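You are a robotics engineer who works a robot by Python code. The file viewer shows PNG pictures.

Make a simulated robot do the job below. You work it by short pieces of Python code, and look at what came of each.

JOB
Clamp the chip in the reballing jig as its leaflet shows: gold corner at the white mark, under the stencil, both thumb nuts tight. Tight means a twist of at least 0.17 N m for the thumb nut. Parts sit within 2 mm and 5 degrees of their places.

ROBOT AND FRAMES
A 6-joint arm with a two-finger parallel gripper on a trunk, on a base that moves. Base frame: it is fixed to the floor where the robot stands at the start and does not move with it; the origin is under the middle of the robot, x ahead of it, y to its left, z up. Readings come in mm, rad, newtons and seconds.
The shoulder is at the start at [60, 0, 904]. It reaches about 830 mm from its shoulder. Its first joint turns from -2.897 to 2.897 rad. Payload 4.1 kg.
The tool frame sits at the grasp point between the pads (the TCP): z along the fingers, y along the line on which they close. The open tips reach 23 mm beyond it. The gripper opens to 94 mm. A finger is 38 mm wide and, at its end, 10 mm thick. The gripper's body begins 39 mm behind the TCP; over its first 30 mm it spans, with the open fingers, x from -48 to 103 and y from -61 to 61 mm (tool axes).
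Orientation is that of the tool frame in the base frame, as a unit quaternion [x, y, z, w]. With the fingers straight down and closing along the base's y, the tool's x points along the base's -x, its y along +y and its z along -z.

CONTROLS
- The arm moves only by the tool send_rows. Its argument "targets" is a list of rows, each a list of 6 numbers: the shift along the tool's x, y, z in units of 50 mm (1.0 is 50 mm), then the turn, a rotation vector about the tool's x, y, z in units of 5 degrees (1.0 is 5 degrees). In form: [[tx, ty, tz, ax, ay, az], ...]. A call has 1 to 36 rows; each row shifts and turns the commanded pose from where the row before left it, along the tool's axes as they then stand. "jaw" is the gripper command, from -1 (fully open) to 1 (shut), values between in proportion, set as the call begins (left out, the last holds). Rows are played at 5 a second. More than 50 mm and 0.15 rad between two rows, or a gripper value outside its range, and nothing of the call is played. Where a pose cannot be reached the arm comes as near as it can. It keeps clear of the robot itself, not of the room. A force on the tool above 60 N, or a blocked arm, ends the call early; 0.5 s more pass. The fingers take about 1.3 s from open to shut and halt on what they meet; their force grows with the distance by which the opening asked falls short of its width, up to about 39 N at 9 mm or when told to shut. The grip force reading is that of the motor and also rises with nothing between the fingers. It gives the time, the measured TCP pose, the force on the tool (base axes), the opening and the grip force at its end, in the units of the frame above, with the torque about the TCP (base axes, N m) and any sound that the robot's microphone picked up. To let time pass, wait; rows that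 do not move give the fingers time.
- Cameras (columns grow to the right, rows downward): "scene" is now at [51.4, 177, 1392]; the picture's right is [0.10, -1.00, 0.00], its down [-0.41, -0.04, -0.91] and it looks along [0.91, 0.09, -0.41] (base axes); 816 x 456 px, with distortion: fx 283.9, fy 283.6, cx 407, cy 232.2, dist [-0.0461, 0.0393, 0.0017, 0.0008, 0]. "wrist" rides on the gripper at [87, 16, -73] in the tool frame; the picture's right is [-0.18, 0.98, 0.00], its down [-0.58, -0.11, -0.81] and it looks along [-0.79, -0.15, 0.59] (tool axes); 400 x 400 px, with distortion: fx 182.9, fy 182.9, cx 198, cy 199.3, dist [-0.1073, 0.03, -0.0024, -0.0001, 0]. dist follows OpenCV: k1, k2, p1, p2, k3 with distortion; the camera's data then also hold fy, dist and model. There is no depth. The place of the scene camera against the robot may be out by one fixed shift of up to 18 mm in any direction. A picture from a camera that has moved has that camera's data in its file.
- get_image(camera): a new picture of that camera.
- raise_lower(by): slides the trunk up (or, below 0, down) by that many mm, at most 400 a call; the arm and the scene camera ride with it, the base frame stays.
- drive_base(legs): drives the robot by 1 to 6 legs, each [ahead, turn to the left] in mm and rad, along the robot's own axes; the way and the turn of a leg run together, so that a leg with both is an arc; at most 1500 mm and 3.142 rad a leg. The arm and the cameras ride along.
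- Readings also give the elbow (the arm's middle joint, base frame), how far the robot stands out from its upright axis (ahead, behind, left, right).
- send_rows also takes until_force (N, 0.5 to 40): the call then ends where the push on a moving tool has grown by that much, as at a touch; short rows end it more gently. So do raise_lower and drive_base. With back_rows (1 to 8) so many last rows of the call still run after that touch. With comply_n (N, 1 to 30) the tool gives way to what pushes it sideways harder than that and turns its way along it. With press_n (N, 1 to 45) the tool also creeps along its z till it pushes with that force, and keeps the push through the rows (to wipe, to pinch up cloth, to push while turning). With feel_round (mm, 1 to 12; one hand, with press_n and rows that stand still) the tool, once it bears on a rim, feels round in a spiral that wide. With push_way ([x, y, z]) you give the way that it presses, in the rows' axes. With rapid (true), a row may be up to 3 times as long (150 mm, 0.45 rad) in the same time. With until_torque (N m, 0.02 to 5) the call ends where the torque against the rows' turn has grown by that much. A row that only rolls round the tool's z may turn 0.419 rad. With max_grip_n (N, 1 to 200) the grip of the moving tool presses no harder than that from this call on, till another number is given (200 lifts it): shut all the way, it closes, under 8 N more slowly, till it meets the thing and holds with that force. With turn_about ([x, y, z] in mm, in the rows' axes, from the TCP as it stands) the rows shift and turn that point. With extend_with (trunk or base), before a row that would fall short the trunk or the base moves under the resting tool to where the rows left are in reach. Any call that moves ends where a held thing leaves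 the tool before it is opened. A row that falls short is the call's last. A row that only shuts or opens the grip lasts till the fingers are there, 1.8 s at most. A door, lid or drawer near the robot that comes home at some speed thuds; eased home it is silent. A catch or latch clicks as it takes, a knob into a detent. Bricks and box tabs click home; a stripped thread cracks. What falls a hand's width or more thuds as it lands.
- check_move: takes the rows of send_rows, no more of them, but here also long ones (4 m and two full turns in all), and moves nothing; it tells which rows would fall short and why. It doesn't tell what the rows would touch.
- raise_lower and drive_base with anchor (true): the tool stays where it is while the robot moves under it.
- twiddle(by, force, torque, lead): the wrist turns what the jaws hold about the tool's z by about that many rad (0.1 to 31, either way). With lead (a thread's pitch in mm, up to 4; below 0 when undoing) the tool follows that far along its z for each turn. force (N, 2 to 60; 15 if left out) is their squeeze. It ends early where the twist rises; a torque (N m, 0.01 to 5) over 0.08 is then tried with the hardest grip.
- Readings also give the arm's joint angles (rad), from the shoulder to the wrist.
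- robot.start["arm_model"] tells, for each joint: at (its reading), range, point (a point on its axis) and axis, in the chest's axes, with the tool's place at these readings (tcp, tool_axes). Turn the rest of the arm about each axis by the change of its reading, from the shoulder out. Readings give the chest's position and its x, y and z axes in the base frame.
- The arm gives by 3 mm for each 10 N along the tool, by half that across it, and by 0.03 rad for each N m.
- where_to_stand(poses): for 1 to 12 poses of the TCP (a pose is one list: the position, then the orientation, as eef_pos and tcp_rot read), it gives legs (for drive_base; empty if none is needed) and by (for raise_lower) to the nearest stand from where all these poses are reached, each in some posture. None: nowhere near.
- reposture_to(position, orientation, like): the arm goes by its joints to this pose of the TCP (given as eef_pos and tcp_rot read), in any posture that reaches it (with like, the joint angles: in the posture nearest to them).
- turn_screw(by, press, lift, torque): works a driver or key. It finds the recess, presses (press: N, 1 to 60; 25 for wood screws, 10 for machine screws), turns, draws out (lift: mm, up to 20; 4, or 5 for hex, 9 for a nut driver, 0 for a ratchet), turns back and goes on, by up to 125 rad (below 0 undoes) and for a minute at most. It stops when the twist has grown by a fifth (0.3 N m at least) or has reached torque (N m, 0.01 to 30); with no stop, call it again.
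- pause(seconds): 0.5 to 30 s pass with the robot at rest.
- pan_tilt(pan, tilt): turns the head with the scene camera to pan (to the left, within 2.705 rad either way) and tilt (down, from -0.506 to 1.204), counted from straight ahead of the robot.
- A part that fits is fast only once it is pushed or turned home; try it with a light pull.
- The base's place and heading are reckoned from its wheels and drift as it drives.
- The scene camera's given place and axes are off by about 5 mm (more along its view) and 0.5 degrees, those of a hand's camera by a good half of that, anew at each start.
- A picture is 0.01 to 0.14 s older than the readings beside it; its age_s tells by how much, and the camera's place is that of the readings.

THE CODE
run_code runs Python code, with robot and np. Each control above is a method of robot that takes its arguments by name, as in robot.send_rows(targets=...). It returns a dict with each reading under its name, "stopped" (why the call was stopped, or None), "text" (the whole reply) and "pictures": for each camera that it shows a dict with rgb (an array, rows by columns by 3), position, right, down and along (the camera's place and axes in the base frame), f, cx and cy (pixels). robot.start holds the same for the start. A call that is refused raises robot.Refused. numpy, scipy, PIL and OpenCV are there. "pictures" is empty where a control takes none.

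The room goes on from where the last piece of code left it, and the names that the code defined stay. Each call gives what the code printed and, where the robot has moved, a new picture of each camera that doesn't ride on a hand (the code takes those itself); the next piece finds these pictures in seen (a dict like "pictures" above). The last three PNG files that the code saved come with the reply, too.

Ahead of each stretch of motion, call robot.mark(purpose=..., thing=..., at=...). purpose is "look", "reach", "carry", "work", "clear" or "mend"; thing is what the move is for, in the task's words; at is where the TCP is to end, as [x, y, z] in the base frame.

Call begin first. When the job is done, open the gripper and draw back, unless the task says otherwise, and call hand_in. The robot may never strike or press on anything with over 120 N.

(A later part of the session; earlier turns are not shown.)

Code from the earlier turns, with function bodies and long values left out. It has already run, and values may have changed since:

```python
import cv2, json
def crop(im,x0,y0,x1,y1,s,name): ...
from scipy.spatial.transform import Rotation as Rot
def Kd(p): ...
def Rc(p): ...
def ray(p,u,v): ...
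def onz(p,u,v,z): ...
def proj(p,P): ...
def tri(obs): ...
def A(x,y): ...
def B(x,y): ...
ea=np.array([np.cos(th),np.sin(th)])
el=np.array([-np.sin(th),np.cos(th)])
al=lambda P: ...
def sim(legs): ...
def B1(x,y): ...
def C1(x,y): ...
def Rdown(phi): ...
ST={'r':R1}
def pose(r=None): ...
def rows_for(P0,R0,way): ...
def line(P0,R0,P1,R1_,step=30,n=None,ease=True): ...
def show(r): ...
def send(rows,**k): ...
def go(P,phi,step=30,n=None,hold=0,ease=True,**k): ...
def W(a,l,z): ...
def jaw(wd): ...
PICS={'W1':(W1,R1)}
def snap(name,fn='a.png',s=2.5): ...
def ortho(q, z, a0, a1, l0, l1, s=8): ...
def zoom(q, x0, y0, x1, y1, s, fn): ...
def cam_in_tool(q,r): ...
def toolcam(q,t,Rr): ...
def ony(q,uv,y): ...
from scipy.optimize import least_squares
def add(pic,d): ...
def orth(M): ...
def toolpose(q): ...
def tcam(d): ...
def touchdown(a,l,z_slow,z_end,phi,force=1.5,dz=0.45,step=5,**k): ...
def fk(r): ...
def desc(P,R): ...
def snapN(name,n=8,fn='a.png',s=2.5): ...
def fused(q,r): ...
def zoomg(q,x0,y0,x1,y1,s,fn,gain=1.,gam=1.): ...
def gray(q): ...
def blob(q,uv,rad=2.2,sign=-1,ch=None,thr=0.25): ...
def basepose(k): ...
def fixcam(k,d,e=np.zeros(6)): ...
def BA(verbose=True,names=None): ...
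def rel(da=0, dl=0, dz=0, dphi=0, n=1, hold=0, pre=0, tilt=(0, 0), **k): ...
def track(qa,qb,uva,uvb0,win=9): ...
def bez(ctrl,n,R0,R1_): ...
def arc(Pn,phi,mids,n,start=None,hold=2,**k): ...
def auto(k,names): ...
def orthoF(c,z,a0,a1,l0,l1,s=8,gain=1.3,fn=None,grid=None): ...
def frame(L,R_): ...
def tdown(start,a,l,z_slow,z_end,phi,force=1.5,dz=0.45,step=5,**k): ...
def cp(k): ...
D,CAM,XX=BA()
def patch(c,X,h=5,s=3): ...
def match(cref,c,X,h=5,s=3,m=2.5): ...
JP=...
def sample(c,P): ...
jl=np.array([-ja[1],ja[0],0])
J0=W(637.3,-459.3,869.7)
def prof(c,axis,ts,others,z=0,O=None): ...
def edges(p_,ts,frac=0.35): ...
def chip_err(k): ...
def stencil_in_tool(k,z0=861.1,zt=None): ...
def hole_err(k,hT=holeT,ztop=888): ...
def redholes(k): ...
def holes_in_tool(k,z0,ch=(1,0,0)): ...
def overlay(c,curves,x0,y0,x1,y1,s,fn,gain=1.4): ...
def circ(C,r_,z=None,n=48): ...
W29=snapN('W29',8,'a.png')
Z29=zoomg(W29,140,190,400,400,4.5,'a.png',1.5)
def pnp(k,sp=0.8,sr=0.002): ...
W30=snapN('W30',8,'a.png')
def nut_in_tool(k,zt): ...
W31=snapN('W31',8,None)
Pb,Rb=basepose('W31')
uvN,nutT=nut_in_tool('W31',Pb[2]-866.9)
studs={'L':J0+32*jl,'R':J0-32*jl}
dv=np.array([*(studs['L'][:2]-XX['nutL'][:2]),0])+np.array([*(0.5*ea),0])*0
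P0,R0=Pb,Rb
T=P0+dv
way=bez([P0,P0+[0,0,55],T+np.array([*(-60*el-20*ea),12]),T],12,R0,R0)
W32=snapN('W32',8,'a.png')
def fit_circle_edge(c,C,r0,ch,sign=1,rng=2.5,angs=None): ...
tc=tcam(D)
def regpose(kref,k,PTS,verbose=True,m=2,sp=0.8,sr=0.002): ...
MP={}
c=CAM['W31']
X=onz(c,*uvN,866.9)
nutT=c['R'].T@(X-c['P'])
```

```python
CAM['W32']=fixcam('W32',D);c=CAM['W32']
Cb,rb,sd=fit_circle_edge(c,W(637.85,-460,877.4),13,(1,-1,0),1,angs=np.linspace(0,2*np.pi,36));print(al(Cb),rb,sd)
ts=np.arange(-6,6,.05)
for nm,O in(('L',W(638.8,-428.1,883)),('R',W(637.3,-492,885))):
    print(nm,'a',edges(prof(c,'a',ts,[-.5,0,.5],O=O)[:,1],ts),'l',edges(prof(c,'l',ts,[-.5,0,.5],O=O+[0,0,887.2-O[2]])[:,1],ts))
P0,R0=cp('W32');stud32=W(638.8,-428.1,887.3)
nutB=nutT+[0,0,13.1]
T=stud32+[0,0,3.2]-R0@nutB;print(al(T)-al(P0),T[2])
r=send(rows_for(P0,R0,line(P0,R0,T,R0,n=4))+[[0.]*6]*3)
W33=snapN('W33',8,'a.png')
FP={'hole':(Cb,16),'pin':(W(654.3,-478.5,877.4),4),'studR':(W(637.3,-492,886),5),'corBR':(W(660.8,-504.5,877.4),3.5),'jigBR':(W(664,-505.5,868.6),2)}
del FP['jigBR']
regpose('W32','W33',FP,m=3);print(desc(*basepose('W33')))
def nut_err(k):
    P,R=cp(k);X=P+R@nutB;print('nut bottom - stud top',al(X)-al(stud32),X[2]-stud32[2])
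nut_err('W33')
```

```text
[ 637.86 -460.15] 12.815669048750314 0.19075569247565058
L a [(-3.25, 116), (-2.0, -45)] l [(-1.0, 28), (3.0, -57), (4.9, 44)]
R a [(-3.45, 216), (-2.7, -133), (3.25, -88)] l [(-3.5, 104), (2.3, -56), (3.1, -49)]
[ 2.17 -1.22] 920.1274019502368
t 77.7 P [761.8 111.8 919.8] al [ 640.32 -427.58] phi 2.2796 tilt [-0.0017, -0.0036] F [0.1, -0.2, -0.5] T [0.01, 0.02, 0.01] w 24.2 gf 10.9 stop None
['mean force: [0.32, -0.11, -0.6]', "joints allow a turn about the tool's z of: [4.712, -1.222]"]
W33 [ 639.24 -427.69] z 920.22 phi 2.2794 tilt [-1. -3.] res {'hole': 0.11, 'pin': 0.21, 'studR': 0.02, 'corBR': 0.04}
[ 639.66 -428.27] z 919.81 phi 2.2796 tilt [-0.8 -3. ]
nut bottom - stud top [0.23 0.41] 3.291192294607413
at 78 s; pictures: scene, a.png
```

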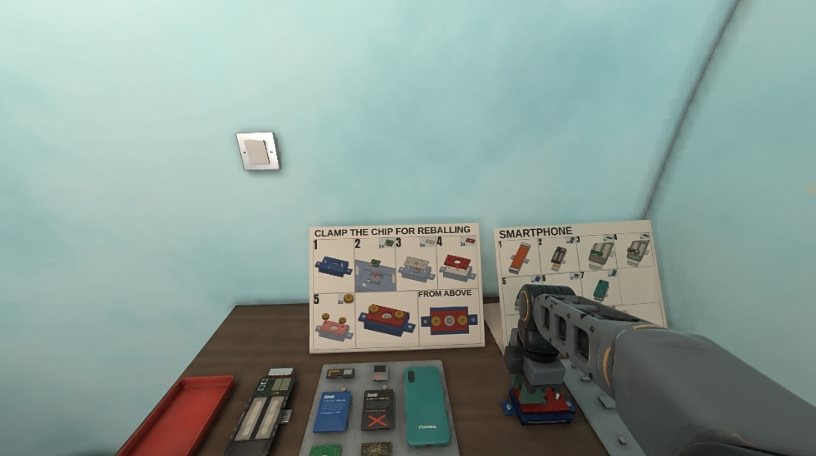

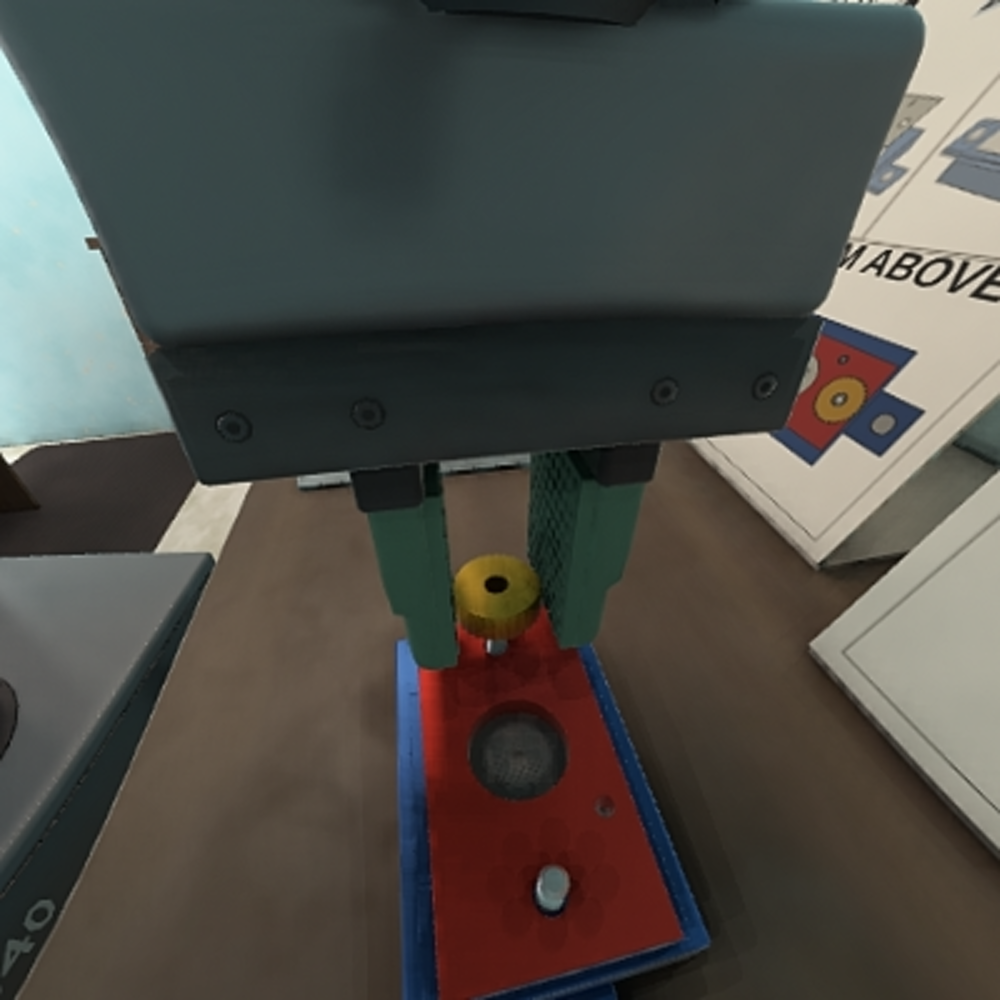

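```python
P0,R0=cp('W33')
dd=np.array([*(-0.2*ea-0.35*el),0])
way=[(P0+dd-[0,0,z],R0) for z in np.r_[1.5,np.arange(2.3,11,0.7)]]
r=send(rows_for(P0,R0,way),until_force=2.5)
r=robot.pause(seconds=0.5);ST['r']=r;show(r)
W34=snapN('W34',8,'a.png')
regpose('W32','W34',FP,m=3);print(desc(*basepose('W34')));nut_err('W34')
nut_in_tool('W34',nutT[2]);
```

```text
t 79.3 P [762.  109.5 916.4] al [ 638.93 -429.42] phi 2.2796 tilt [-0.0017, -0.0036] F [0.5, 0.0, 0.4] T [-0.04, -0.02, 0.01] w 24.2 gf 11.3 stop stopped in row 6: the force on the tool changed by as much as was asked; the commanded pose now lies on the row's line, as far along as the tool got
["joints allow a turn about the tool's z of: [4.712, -1.222]", "stopped in row 6: the force on the tool changed by as much as was asked; the commanded pose now lies on the row's line, as far along as the tool got"]
t 79.9 P [761.9 109.5 916.5] al [ 638.85 -429.36] phi 2.2796 tilt [-0.0017, -0.0036] F [-0.5, 1.0, 0.7] T [0.01, 0.04, -0.02] w 24.2 gf 11.1 stop None
['mean force: [-0.19, 0.17, -0.37]']
W34 [ 639.31 -428.57] z 917.17 phi 2.2781 tilt [-1.7 -3.4] res {'hole': 0.17, 'pin': 0.53, 'studR': 0.08, 'corBR': 0.08}
[ 639.13 -429.5 ] z 916.52 phi 2.2793 tilt [-1.2 -3.2]
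nut bottom - stud top [ 0.28 -0.48] 0.2449969076101297
nut in tool [-0.04  0.09 16.53]
at 80 s; pictures: scene, a.png
```

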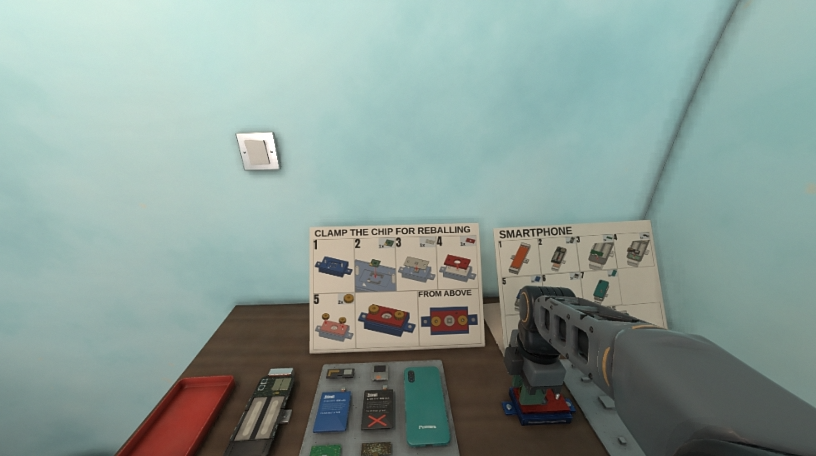

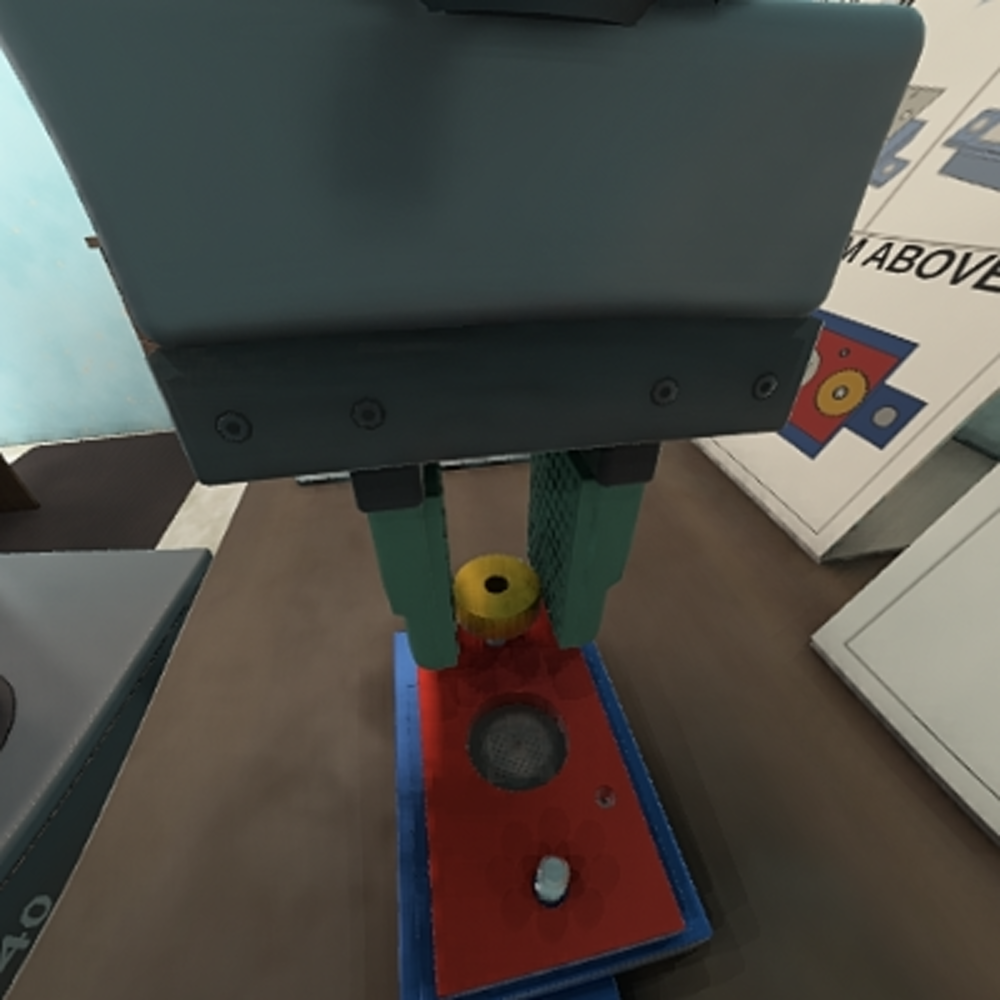

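```python
robot.mark(purpose='work',thing='thumb nut',at=[float(x) for x in W(638.5,-428,906.5)])
U=np.radians(5)
def turn(total,n,**k): return send([[0,0,0,0,0,total/n/U]]*n+[[0.]*6]*k.pop('hold',0),**k)
r=send([[0.]*6]*2+[[0,0,0,0,0,1.565/6/U]]*6+[[0.]*6]*2,press_n=4,max_grip_n=24,turn_about=[-1.0,0,0],until_torque=0.12)
W35=snapN('W35',8,'a.png')
print(desc(*basepose('W35')))
nut_in_tool('W35',nutT[2]);
Z35=zoomg(W35,150,200,310,300,7,'b.png',1.5)
```

```text
t 82.0 P [760.7 110.1 911.4] al [ 638.37 -428.11] phi 0.7105 tilt [-0.0007, 0.0019] F [-5.0, 0.7, 3.2] T [-0.01, 0.02, 0.06] w 24.1 gf 21.8 stop None
['mean force: [-4.81, 1.35, 2.9]', "joints allow a turn about the tool's z of: [3.142, -2.793]"]
[ 637.86 -427.38] z 910.64 phi 0.7101 tilt [-1.4  1.1]
nut in tool [-0.08  0.16 16.53]
at 82 s; pictures: scene, a.png, b.png
```

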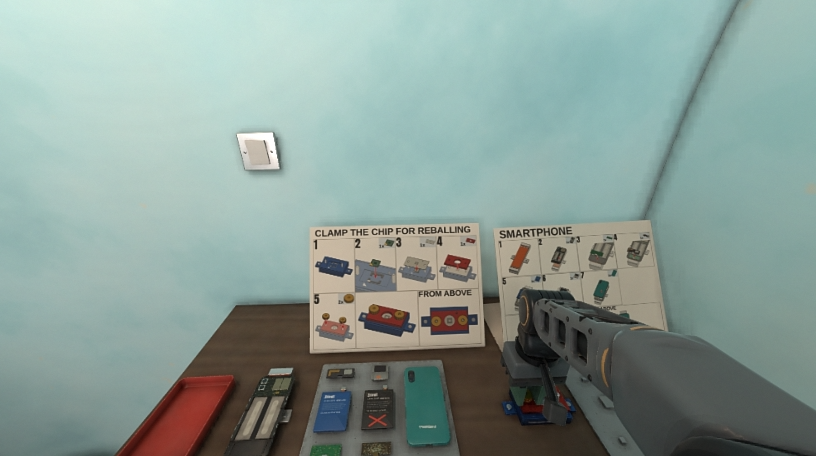

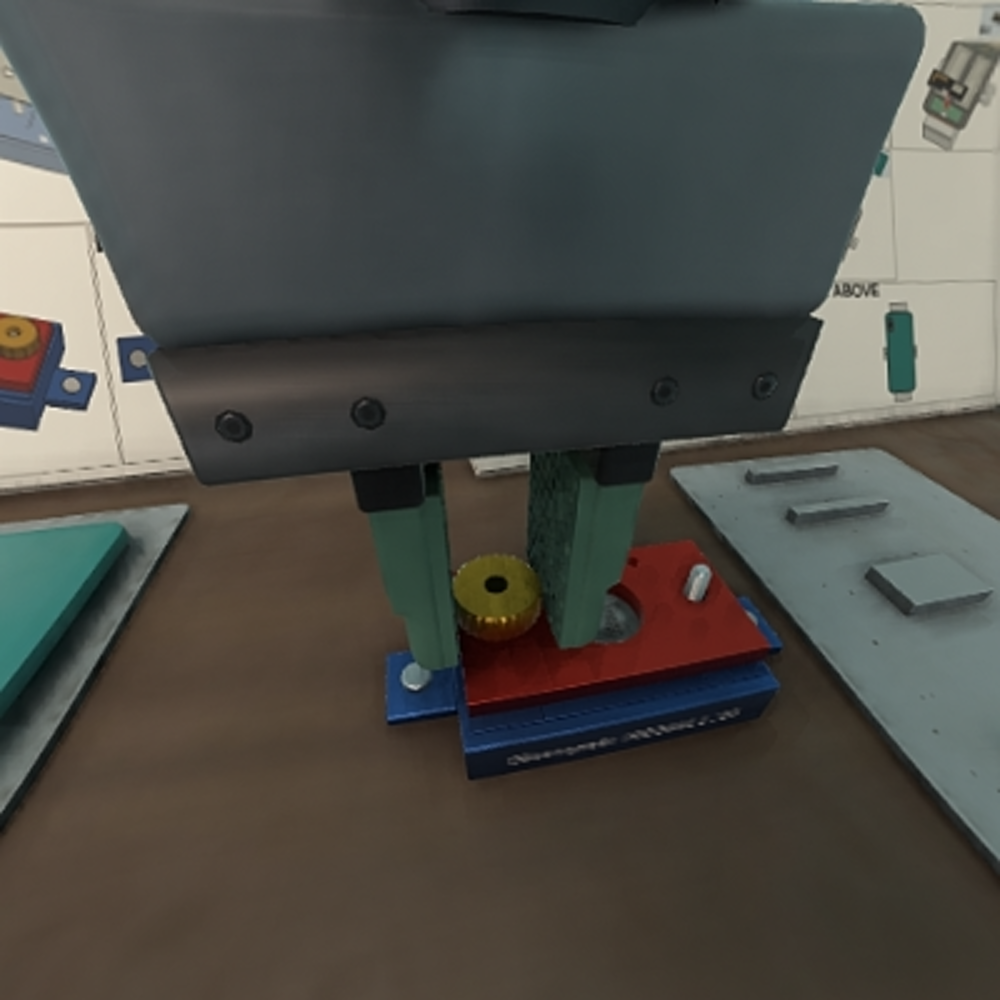

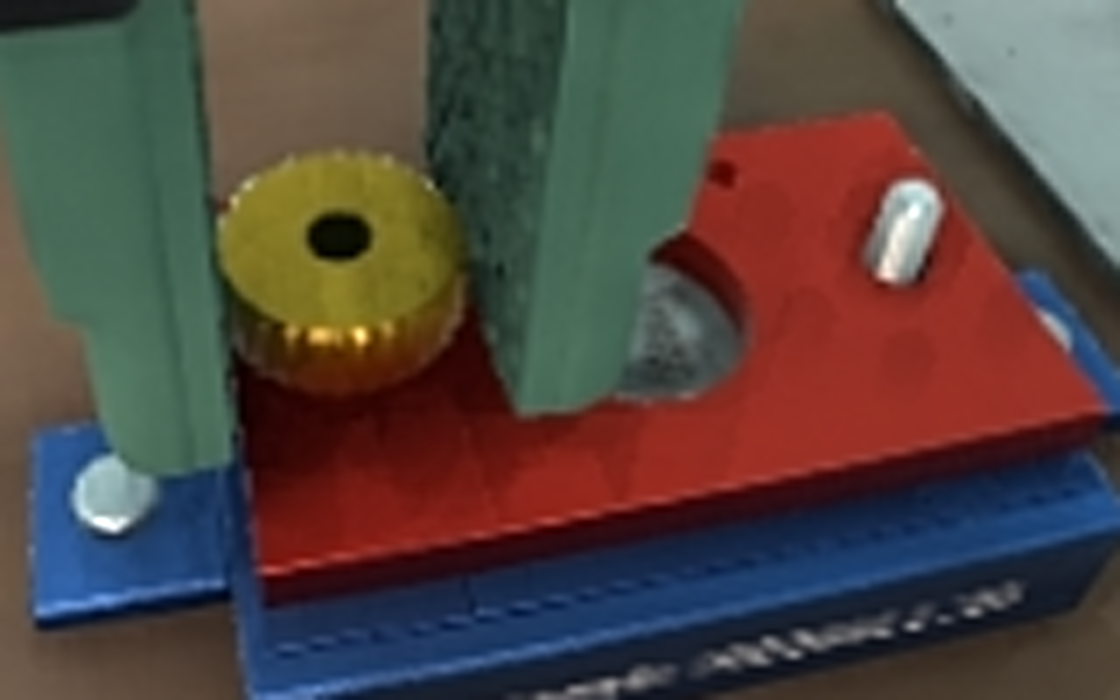

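```python
P0,R0=basepose('W35')
sh=R0.T@np.array([*(-0.4*ea+0.6*el),0])/50
rows=[[float(sh[0]),float(sh[1]),0,0,0,0.2/U]]+[[0,0,0,0,0,0.35/U]]*7+[[0,0,0,0,0,0.15/U]]+[[0.]*6]*2
r=send(rows,press_n=3,turn_about=[-1.0,0,0],until_torque=0.12)
W36=snapN('W36',8,'a.png')
print(desc(*basepose('W36')),r['joint angles'])
nut_in_tool('W36',nutT[2]);
```

```text
t 84.5 P [761.9 111.6 910.1] al [ 640.26 -427.8 ] phi -2.0827 tilt [0.0003, -0.0045] F [-2.4, -2.0, 3.8] T [0.0, 0.05, 0.03] w 24.1 gf 22.6 stop None
['mean force: [-0.37, -0.7, 2.71]', "joints allow a turn about the tool's z of: [0.349, -5.585]"]
[ 640.9  -427.86] z 910.26 phi -2.0833 tilt [-0.3 -2.8] [0.026, 0.033, 0.0, 2.032, -0.003, 1.079, 2.632]
nut in tool [-0.06  0.16 16.53]
at 85 s; pictures: scene, a.png
```

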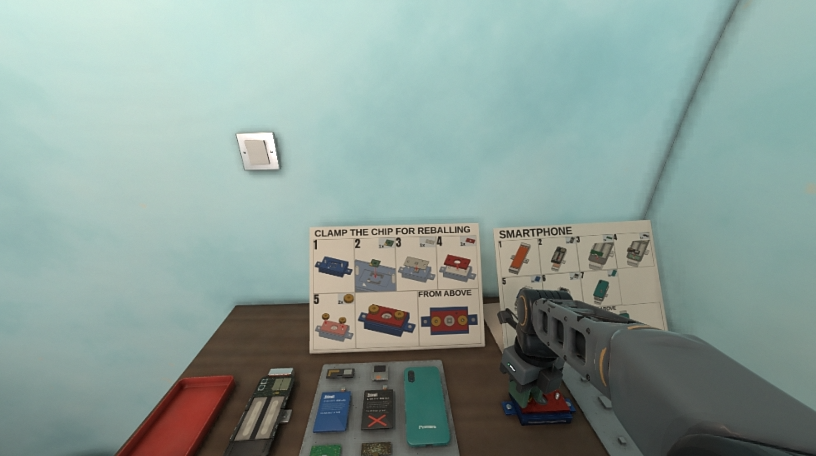

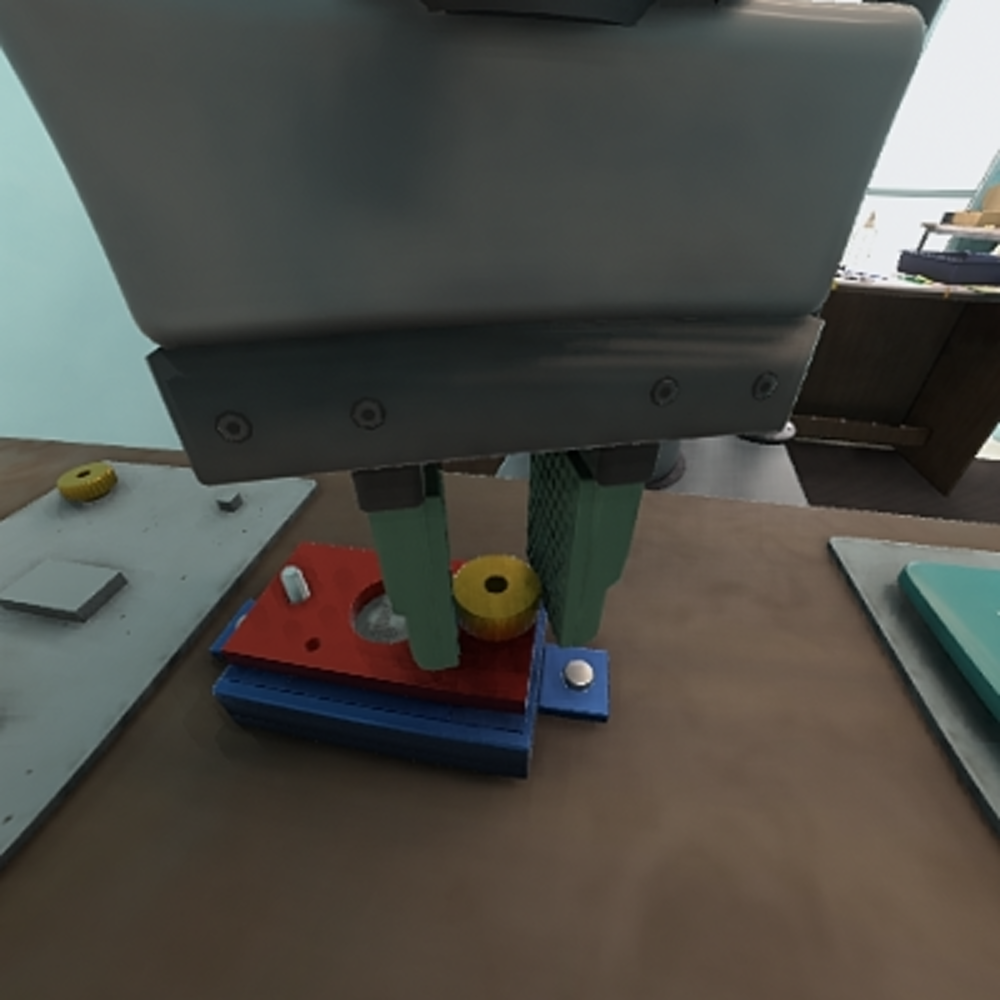

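```python
rows=[[0.]*6,[-1.2/50,0,-0.5/50,0,0,-0.2/U]]+[[0,0,0,0,0,-0.4/U]]*6+[[0,0,0,0,0,-0.2/U]]+[[0.]*6]*2
r=send(rows,jaw=jaw(33))
W37=snapN('W37',8,'a.png')
print(desc(*basepose('W37')),r['joint angles'])
JP5={n:JP[n] for n in('FL','FR','FLb','FRb','earL','earLf')}
regpose('W28' if 'W28' in CAM else 'W26','W37',JP5,m=3)
regpose('W26','W35',JP5,m=3)
for k in('W35','W37'):
    c=CAM[k];uv=blob(PICS[k][0],proj(tcam(D),[0.6,0,16.5])[0],8.5,-1,(0,1,0),0.3)
    o,d=ray(c,*uv);S=studs['L'];t=((S-o)[:2]@d[:2])/(d[:2]@d[:2]);X=o+t*d;print(k,'nut top on the stud axis',al(X),X[2],'in tool',c['R'].T@(X-c['P']))
```

```text
t 87.7 P [761.4 111.4 909.4] al [ 639.76 -427.61] phi 0.7213 tilt [0.0, 0.0] F [-0.2, -0.8, 0.1] T [-0.03, -0.02, 0.01] w 33.0 gf 0.0 stop None
['mean force: [-0.35, 0.34, -0.24]', "joints allow a turn about the tool's z of: [3.142, -2.793]"]
[ 639.78 -428.09] z 909.65 phi 0.7208 tilt [ 0.8 -0.1] [0.03, 0.031, 0.0, 2.035, 0.0, 1.075, -0.178]
W37 [ 639.69 -428.33] z 909.30 phi 0.7218 tilt [-1.1  0.6] res {'FL': 0.84, 'FR': 0.33, 'FLb': 0.5, 'FRb': 0.67, 'earL': 0.16, 'earLf': 0.2}
W35 [ 638.05 -427.6 ] z 910.55 phi 0.7137 tilt [-3.1  1.3] res {'FL': 1.2, 'FR': 0.17, 'FLb': 0.41, 'FRb': 0.93, 'earL': 0.18, 'earLf': 0.07}
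W35 nut top on the stud axis [ 637.96 -427.37] 894.1713808763798 in tool [ 0.07  0.19 16.38]
W37 nut top on the stud axis [ 637.95 -427.45] 893.7650774554124 in tool [ 1.75  0.83 15.53]
at 88 s; pictures: scene, a.png
```

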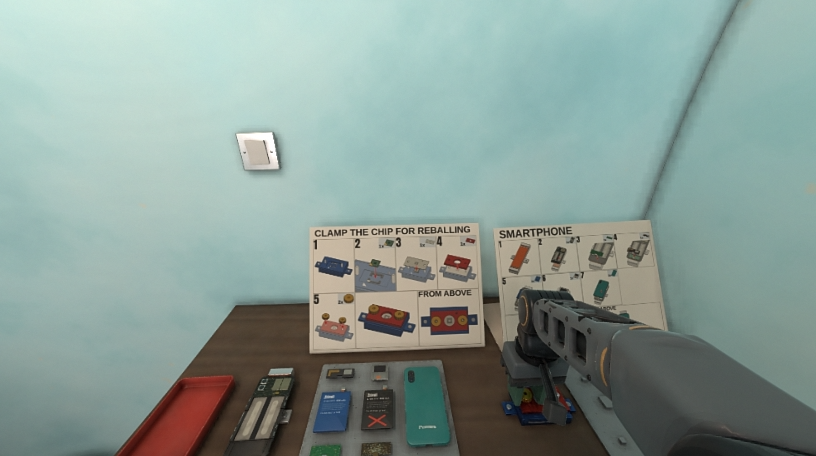

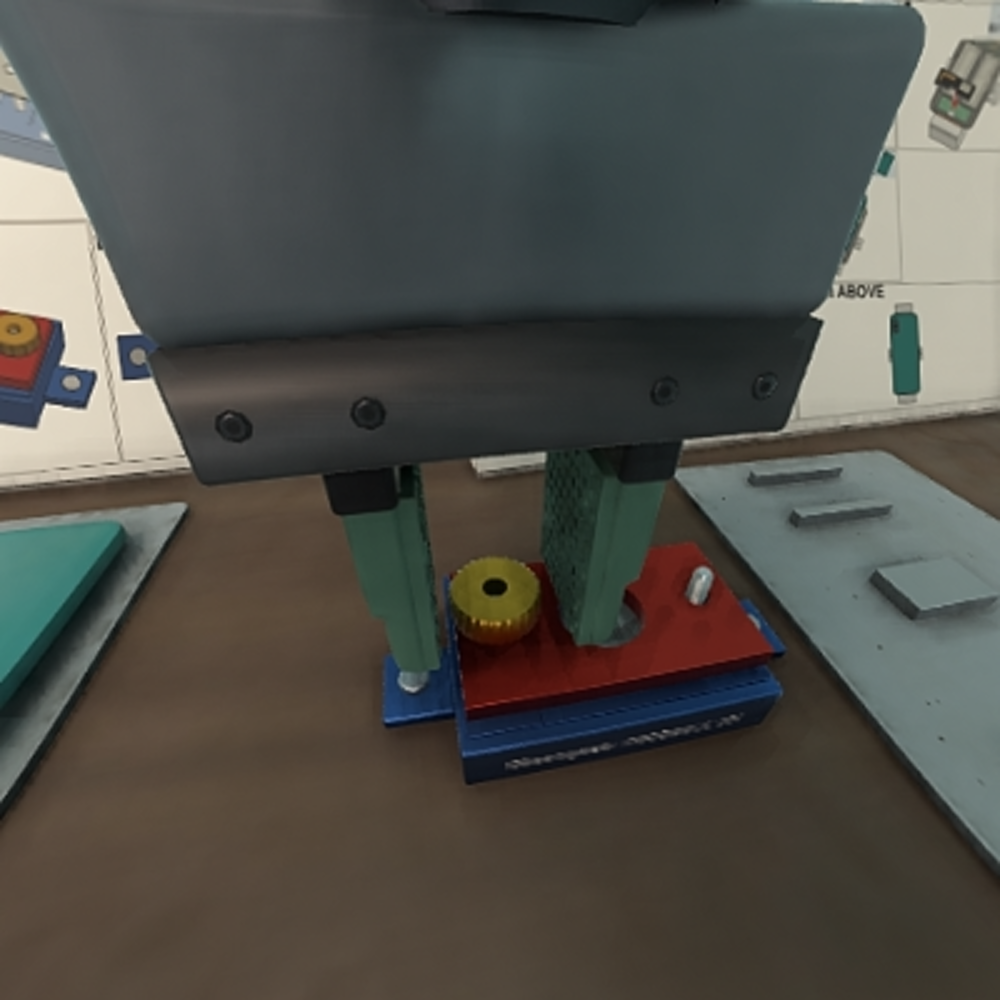

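```python
r=send([[0.5/50,0.65/50,0,0,0,0]])
r=robot.twiddle(by=26,force=15,torque=0.25,lead=1.0);ST['r']=r;print(r['text']);show(r)
W38=snapN('W38',8,'a.png')
print(desc(*basepose('W38')))
```

```text
t 88.2 P [760.2 111.4 909.1] al [ 638.87 -426.81] phi 0.7194 tilt [0.0019, 0.0007] F [0.6, 0.5, 0.7] T [0.01, -0.01, 0.02] w 33.0 gf 0.0 stop None
["joints allow a turn about the tool's z of: [3.142, -2.793]"]
time: 156.2
eef_pos: [761.1, 111.2, 903.7]
tcp_rot: [0.864, 0.504, 0.001, -0.007]
wrist_force: [-0.6, 0.3, -0.2]
mean force: [0.07, 0.0, 0.03]
ft_torque: [0.05, 0.01, 0.01]
width: 35.8
finger_force: 0.1
joint angles: [0.037, 0.035, 0.0, 2.046, 0.016, 1.059, 2.615]
elbow: [493.3, -48.4, 1217.6]
trunk travel left (down, up): [-334.0, 256.0]
robot x, y, heading: [402.0, -109.0, 0.571]
stands out: [532.0, 258.0, 285.0, 268.0]
chest position: [403.6, -107.3, 904.4]
chest axes: [[0.8406, 0.5416, 0.0], [-0.5416, 0.8406, -0.0001], [0.0, 0.0, 1.0]]
head pan, tilt: [0.096, 0.428]
fingers rolled: 21.642
strokes: 8
t 156.2 P [761.1 111.2 903.7] al [ 639.4  -427.56] phi -2.0855 tilt [-0.0053, 0.0131] F [-0.6, 0.3, -0.2] T [0.05, 0.01, 0.01] w 35.8 gf 0.1 stop None
['mean force: [0.07, 0.0, 0.03]', 'fingers rolled: 21.642', 'strokes: 8']
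[ 640.03 -428.27] z 904.73 phi -2.0864 tilt [-6.2 13. ]
at 156 s; pictures: scene, a.png
```

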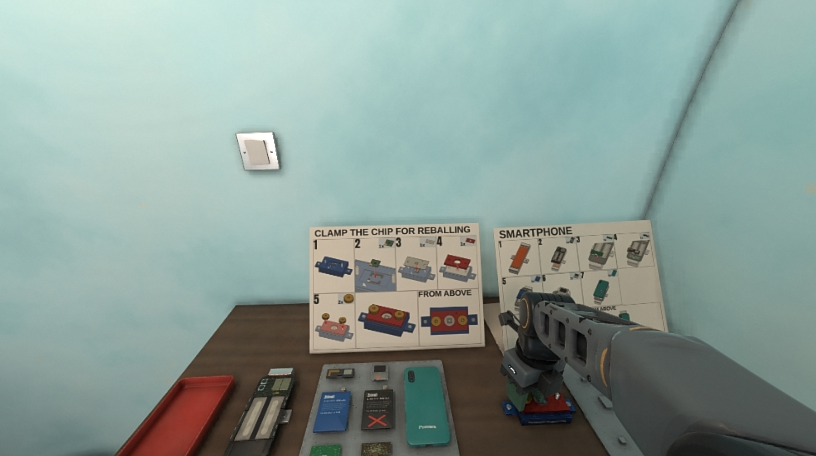

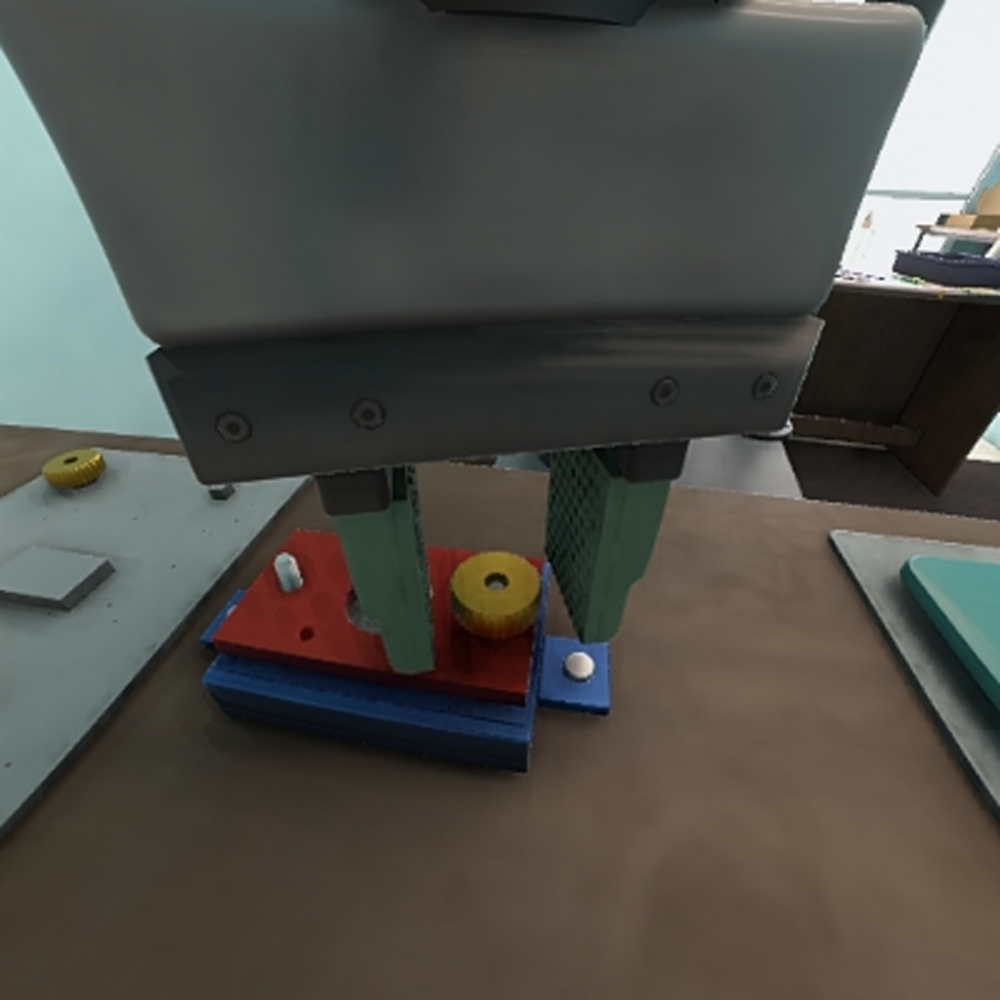

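```python
print({k:v for k,v in r.items() if k not in('text','pictures')})
CAM['W36']=fixcam('W36',D);c=CAM['W36']
def U25(x,y): return (399-(x/2.5-.3),399-(y/2.5-.3))
BPt={'studR':(onz(c,*U25(291,573),887),5),'pin':(onz(c,*U25(313,645),877.4),4),'earL':(onz(c,*U25(579,673),857.3),7),'c1':(onz(c,*U25(301,543),877.4),4),'c2':(onz(c,*U25(221,653),877.4),3),'c3':(onz(c,*U25(607,718),853),4),'c4':(onz(c,*U25(528,775),850.3),4),'nutR':(onz(c,*U25(84,474),866.9),14),'pm':(onz(c,*U25(829,538),853.8),6)}
regpose('W36','W38',BPt,m=4,sp=1.5,sr=.003)
c=CAM['W36'];uv=blob(W36,proj(tcam(D),[0,0,16.5])[0],8.5,-1,(0,1,0),0.3);S36=onz(c,*uv,cp('W36')[0][2]-16.45);print('W36 nut top',al(S36),S36[2])
def nut_height(k,S,ch=(1,1,-2)):
    c=CAM[k];res=[]
    for z in np.arange(888,895,0.5):
        C,r_,sd=fit_circle_edge(c,np.array([*S[:2],z]),3.4,(0,1,0),1,1.5);res.append((np.linalg.norm((C-S)[:2]),z,r_))
    return sorted(res)[:3]
print(nut_height('W36',S36),nut_height('W38',S36))
Z38=zoomg(W38,160,205,240,275,12,'b.png',1.7)
```

```text
{'stopped': None, 'time': 156.2, 'eef_pos': [761.1, 111.2, 903.7], 'tcp_rot': [0.864, 0.504, 0.001, -0.007], 'wrist_force': [-0.6, 0.3, -0.2], 'mean force': [0.07, 0.0, 0.03], 'ft_torque': [0.05, 0.01, 0.01], 'width': 35.8, 'finger_force': 0.1, 'joint angles': [0.037, 0.035, 0.0, 2.046, 0.016, 1.059, 2.615], 'elbow': [493.3, -48.4, 1217.6], 'trunk travel left (down, up)': [-334.0, 256.0], 'robot x, y, heading': [402.0, -109.0, 0.571], 'stands out': [532.0, 258.0, 285.0, 268.0], 'chest position': [403.6, -107.3, 904.4], 'chest axes': [[0.8406, 0.5416, 0.0], [-0.5416, 0.8406, -0.0001], [0.0, 0.0, 1.0]], 'head pan, tilt': [0.096, 0.428], 'fingers rolled': 21.642, 'strokes': 8}
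W38 [ 640.25 -428.33] z 905.20 phi -2.0891 tilt [-6.2 13.6] res {'studR': 0.08, 'pin': 0.11, 'earL': 0.06, 'c1': 0.1, 'c2': 0.1, 'c3': 0.13, 'c4': 0.13, 'nutR': 0.03, 'pm': 0.2}
W36 nut top [ 640.93 -428.05] 893.8132833589003
[(np.float64(0.05596629073147735), np.float64(894.0), np.float64(3.1857211451266974)), (np.float64(0.09250865396648064), np.float64(888.0), np.float64(3.889969387163916)), (np.float64(0.40509567083078957), np.float64(893.5), np.float64(3.1892141313475624))] [(np.float64(0.02897181288309019), np.float64(890.5), np.float64(3.2285492986584643)), (np.float64(0.26937997455968415), np.float64(894.5), np.float64(3.782416731997036)), (np.float64(0.4450789020519893), np.float64(891.0), np.float64(3.2141512822355924))]
at 156 s; pictures: b.png
```

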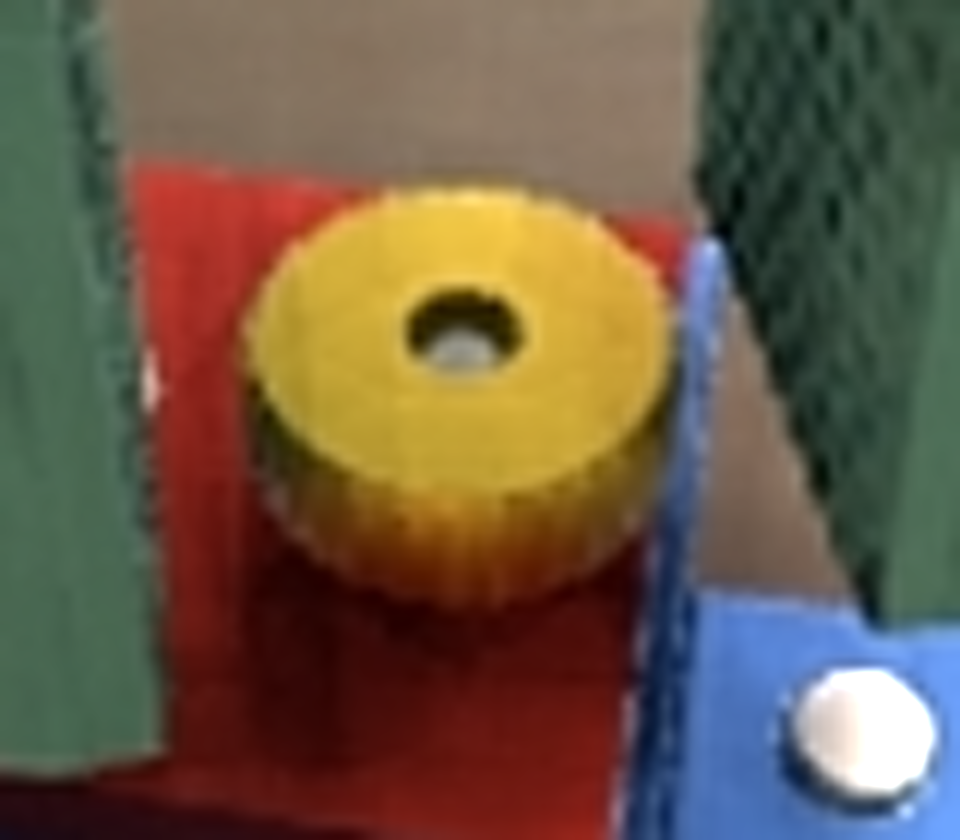

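```python
P0,R0=cp('W38');Sn=np.array([*S36[:2],890.5]);print('nut in tool',R0.T@(Sn-P0))
phi0=np.arctan2(-R0[1,0],-R0[0,0]);R1_=Rdown(phi0);P1=Sn-R1_@[1.2,0.15,15.3];print(al(P1)-al(P0),P1[2])
rows=rows_for(P0,R0,[(P1,R1_@Rot.from_rotvec([0,0,-0.1]).as_matrix())])+[[0,0,0,0,0,-0.4/U]]*8+[[0,0,0,0,0,-0.2/U]]+[[0.]*6]
r=send(rows)
r=robot.twiddle(by=7,force=15,torque=0.25,lead=1.0);ST['r']=r;show(r)
W39=snapN('W39',8,'a.png')
print(desc(*basepose('W39')))
```

```text
nut in tool [ 0.6   0.13 14.71]
[-0.51  0.05] 905.8
t 158.6 P [761.9 109.7 905.4] al [ 638.99 -429.21] phi 1.4179 tilt [0.0015, 0.0013] F [-0.3, -0.6, 0.2] T [0.0, -0.01, -0.02] w 35.8 gf 0.1 stop None
["joints allow a turn about the tool's z of: [3.84, -2.094]"]
t 187.2 P [761.3 110.1 904.3] al [ 638.81 -428.51] phi 0.5283 tilt [0.0025, -0.0014] F [0.4, 0.1, 0.0] T [0.01, 0.01, -0.02] w 38.1 gf 0.1 stop the twist at the wrist rose to the torque asked for
['mean force: [0.27, -0.07, 0.08]', 'fingers rolled: 4.032', 'strokes: 4', 'stopped: the twist at the wrist rose to the torque asked for']
[ 638.99 -427.84] z 904.95 phi 0.5284 tilt [ 2.2 -1.5]
at 187 s; pictures: scene, a.png
```

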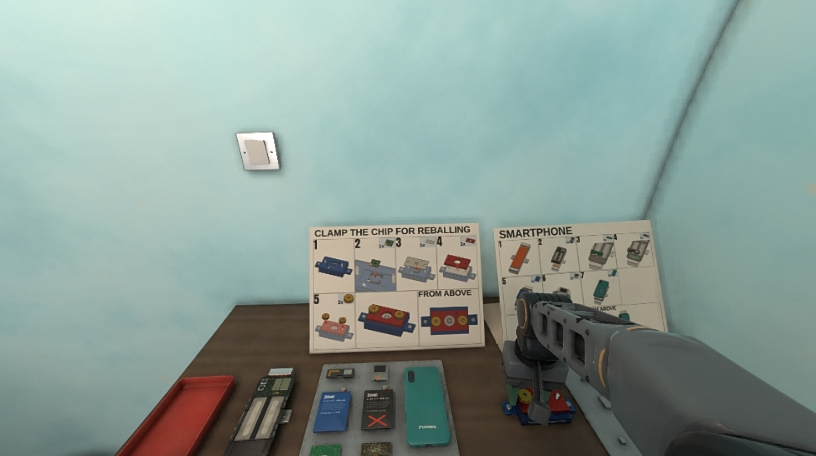

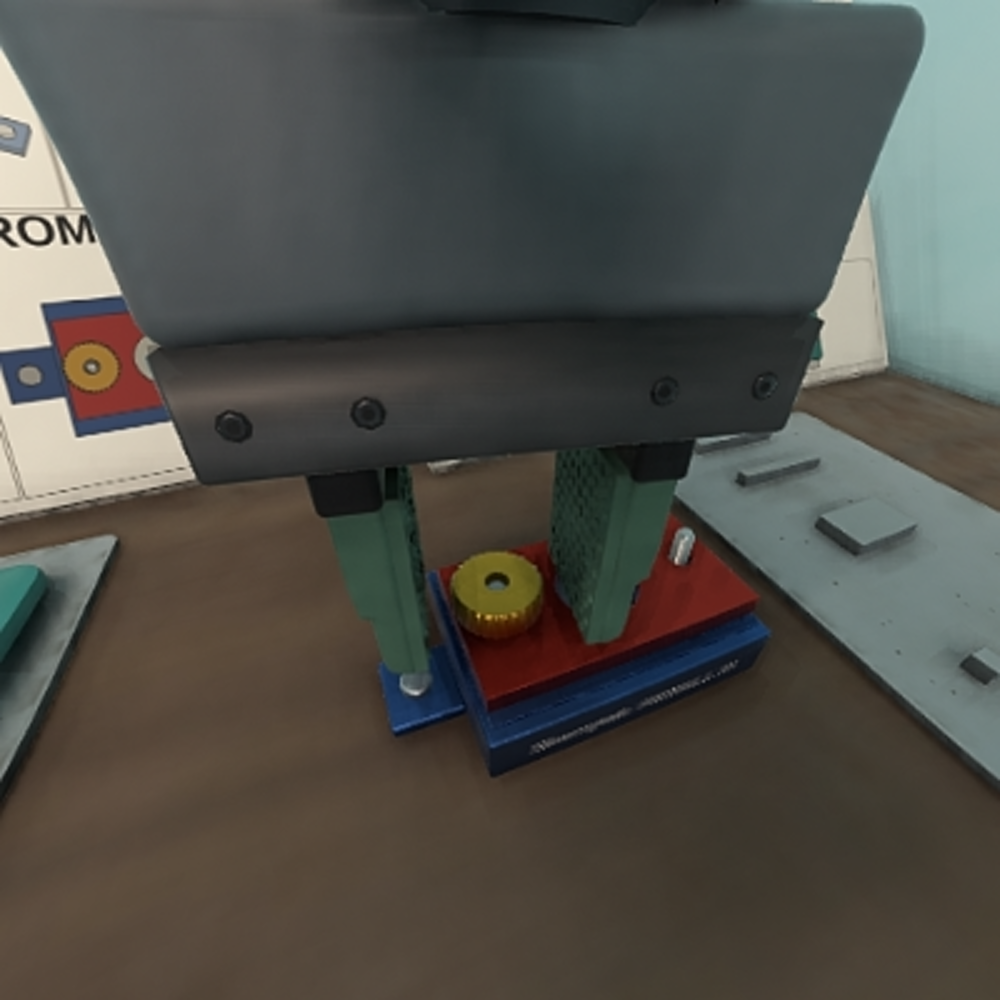

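```python
def twist_check(total=0.07,n=7,guard=0.3):
    r=send([[0.]*6]*2,jaw=1.0,max_grip_n=30)
    ph0=np.arctan2(-pose()[1][1,0],-pose()[1][0,0])
    r=send([[0,0,0,0,0,total/n/U]]*n+[[0.]*6]*2,until_torque=guard)
    ph1=np.arctan2(-pose()[1][1,0],-pose()[1][0,0]);print('turned %.3f'%(ph0-ph1))
    r=robot.pause(seconds=0.5);ST['r']=r;show(r)
twist_check()
```

```text
t 188.6 P [761.3 110.  904.2] al [ 638.74 -428.58] phi 0.5283 tilt [0.003, -0.0033] F [0.6, -0.2, -0.3] T [-0.02, 0.02, -0.01] w 22.1 gf 27.5 stop None
['mean force: [0.03, -0.25, 0.07]', "joints allow a turn about the tool's z of: [2.967, -2.967]"]
t 191.3 P [761.3 110.  904.2] al [ 638.74 -428.58] phi 0.4623 tilt [0.0, 0.0] F [0.4, 0.0, -0.3] T [-0.01, 0.01, 0.15] w 22.0 gf 26.5 stop None
['mean force: [-0.19, -0.55, 0.2]', "joints allow a turn about the tool's z of: [2.793, -2.967]"]
turned 0.066
t 191.8 P [761.3 110.  904.2] al [ 638.74 -428.58] phi 0.4599 tilt [0.0, 0.0] F [0.0, -0.4, 0.5] T [-0.01, 0.02, 0.07] w 22.0 gf 26.9 stop None
['mean force: [0.32, -0.25, 0.03]']
at 192 s; pictures: scene
```

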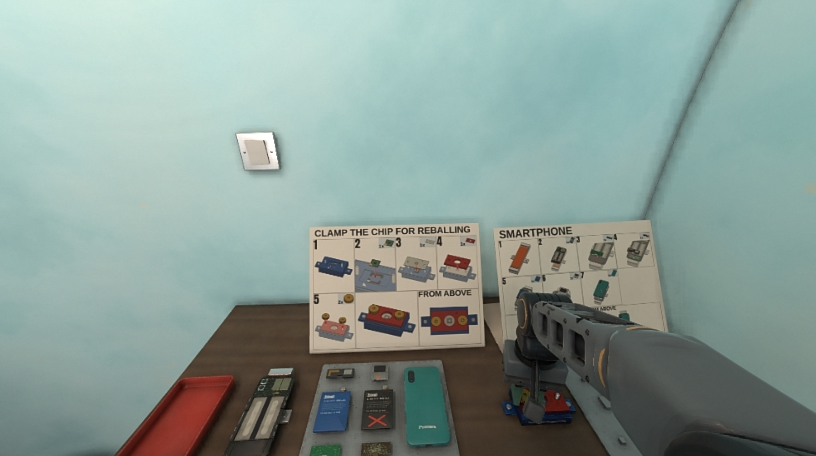

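```python
def phi_now(): R=pose()[1];return np.arctan2(-R[1,0],-R[0,0])
ph0=phi_now()
r=send([[0,0,0,0,0,0.015/U]]*20,until_torque=0.22)
print('turned %.3f'%(ph0-phi_now()))
```

```text
t 198.9 P [761.2 110.  904.2] al [ 638.67 -428.52] phi 0.1661 tilt [0.0043, -0.0037] F [0.6, -1.0, 0.4] T [-0.05, -0.01, 0.28] w 22.1 gf 26.7 stop None
["joints allow a turn about the tool's z of: [2.618, -3.316]"]
turned 0.294
at 199 s; pictures: scene
```

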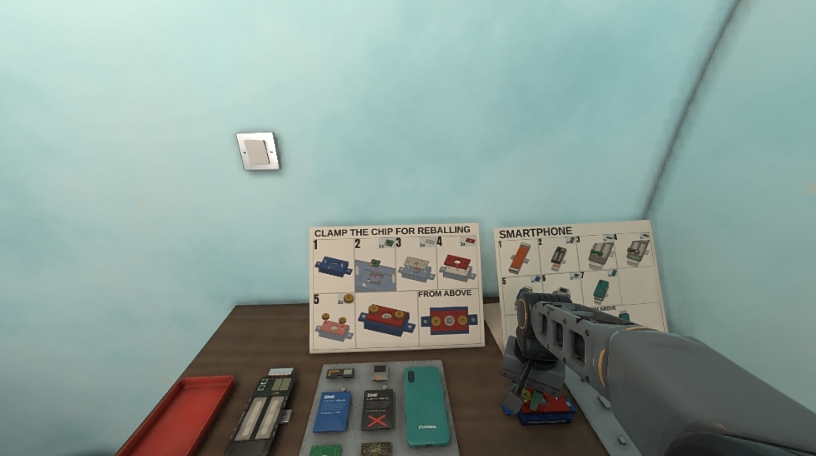

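```python
P0,R0=pose();P0=W(639,-428,904.7)
robot.mark(purpose='clear',thing='thumb nut',at=[float(x) for x in P0+[0,0,15]])
r=send([[0.]*6],jaw=jaw(36))
nutR=W(570.9,-656.6,866.9);phiG=1.3
T=nutR+[0,0,15.8]
robot.mark(purpose='reach',thing='thumb nut',at=[float(x) for x in T])
R0=Rdown(phi_now());R0=pose()[1]
way=bez([P0,P0+[0,0,50],W(620,-490,945),T+[0,0,75],T+[0,0,14]],15,R0,Rdown(phiG))+[(T+[0,0,z],Rdown(phiG)) for z in(7,2.5,0)]
print([(round(al(p_)[0]),round(al(p_)[1]),round(p_[2])) for p_,_ in way])
rows=rows_for(P0,R0,way);print(np.abs(rows).max(0))
r=send(rows+[[0.]*6]*3)
W40=snapN('W40',8,'a.png')
Pb,Rb=basepose('W40');print(desc(Pb,Rb))
uv,X=nut_in_tool('W40',Pb[2]-866.9)
```

```text
t 199.6 P [761.2 110.1 904.1] al [ 638.74 -428.44] phi 0.1601 tilt [0.0043, -0.0037] F [-0.2, 0.0, 0.6] T [0.0, -0.01, -0.01] w 36.5 gf 0.0 stop None
['mean force: [0.31, -0.07, 0.04]', "joints allow a turn about the tool's z of: [2.618, -3.316]"]
[(639, -428, 911), (638, -430, 918), (637, -435, 926), (634, -445, 933), (629, -460, 939), (623, -481, 943), (615, -508, 945), (606, -538, 945), (597, -569, 943), (588, -598, 938), (581, -623, 931), (576, -640, 923), (573, -651, 913), (571, -656, 904), (571, -657, 897), (571, -657, 890), (571, -657, 885), (571, -657, 883)]
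[0.26 0.61 0.19 0.01 0.   1.15]
t 203.9 P [ 862.7 -105.2  882.1] al [ 569.77 -656.26] phi 1.2942 tilt [-0.0012, 0.0016] F [-0.6, 0.2, 0.8] T [-0.02, -0.02, -0.01] w 36.5 gf 0.1 stop None
['mean force: [0.18, 0.06, -0.29]', "joints allow a turn about the tool's z of: [4.363, -1.571]"]
[ 570.48 -656.38] z 882.21 phi 1.2940 tilt [-1.1  1.5]
nut in tool [ 1.01 -0.53 15.31]
at 204 s; pictures: scene, a.png
```

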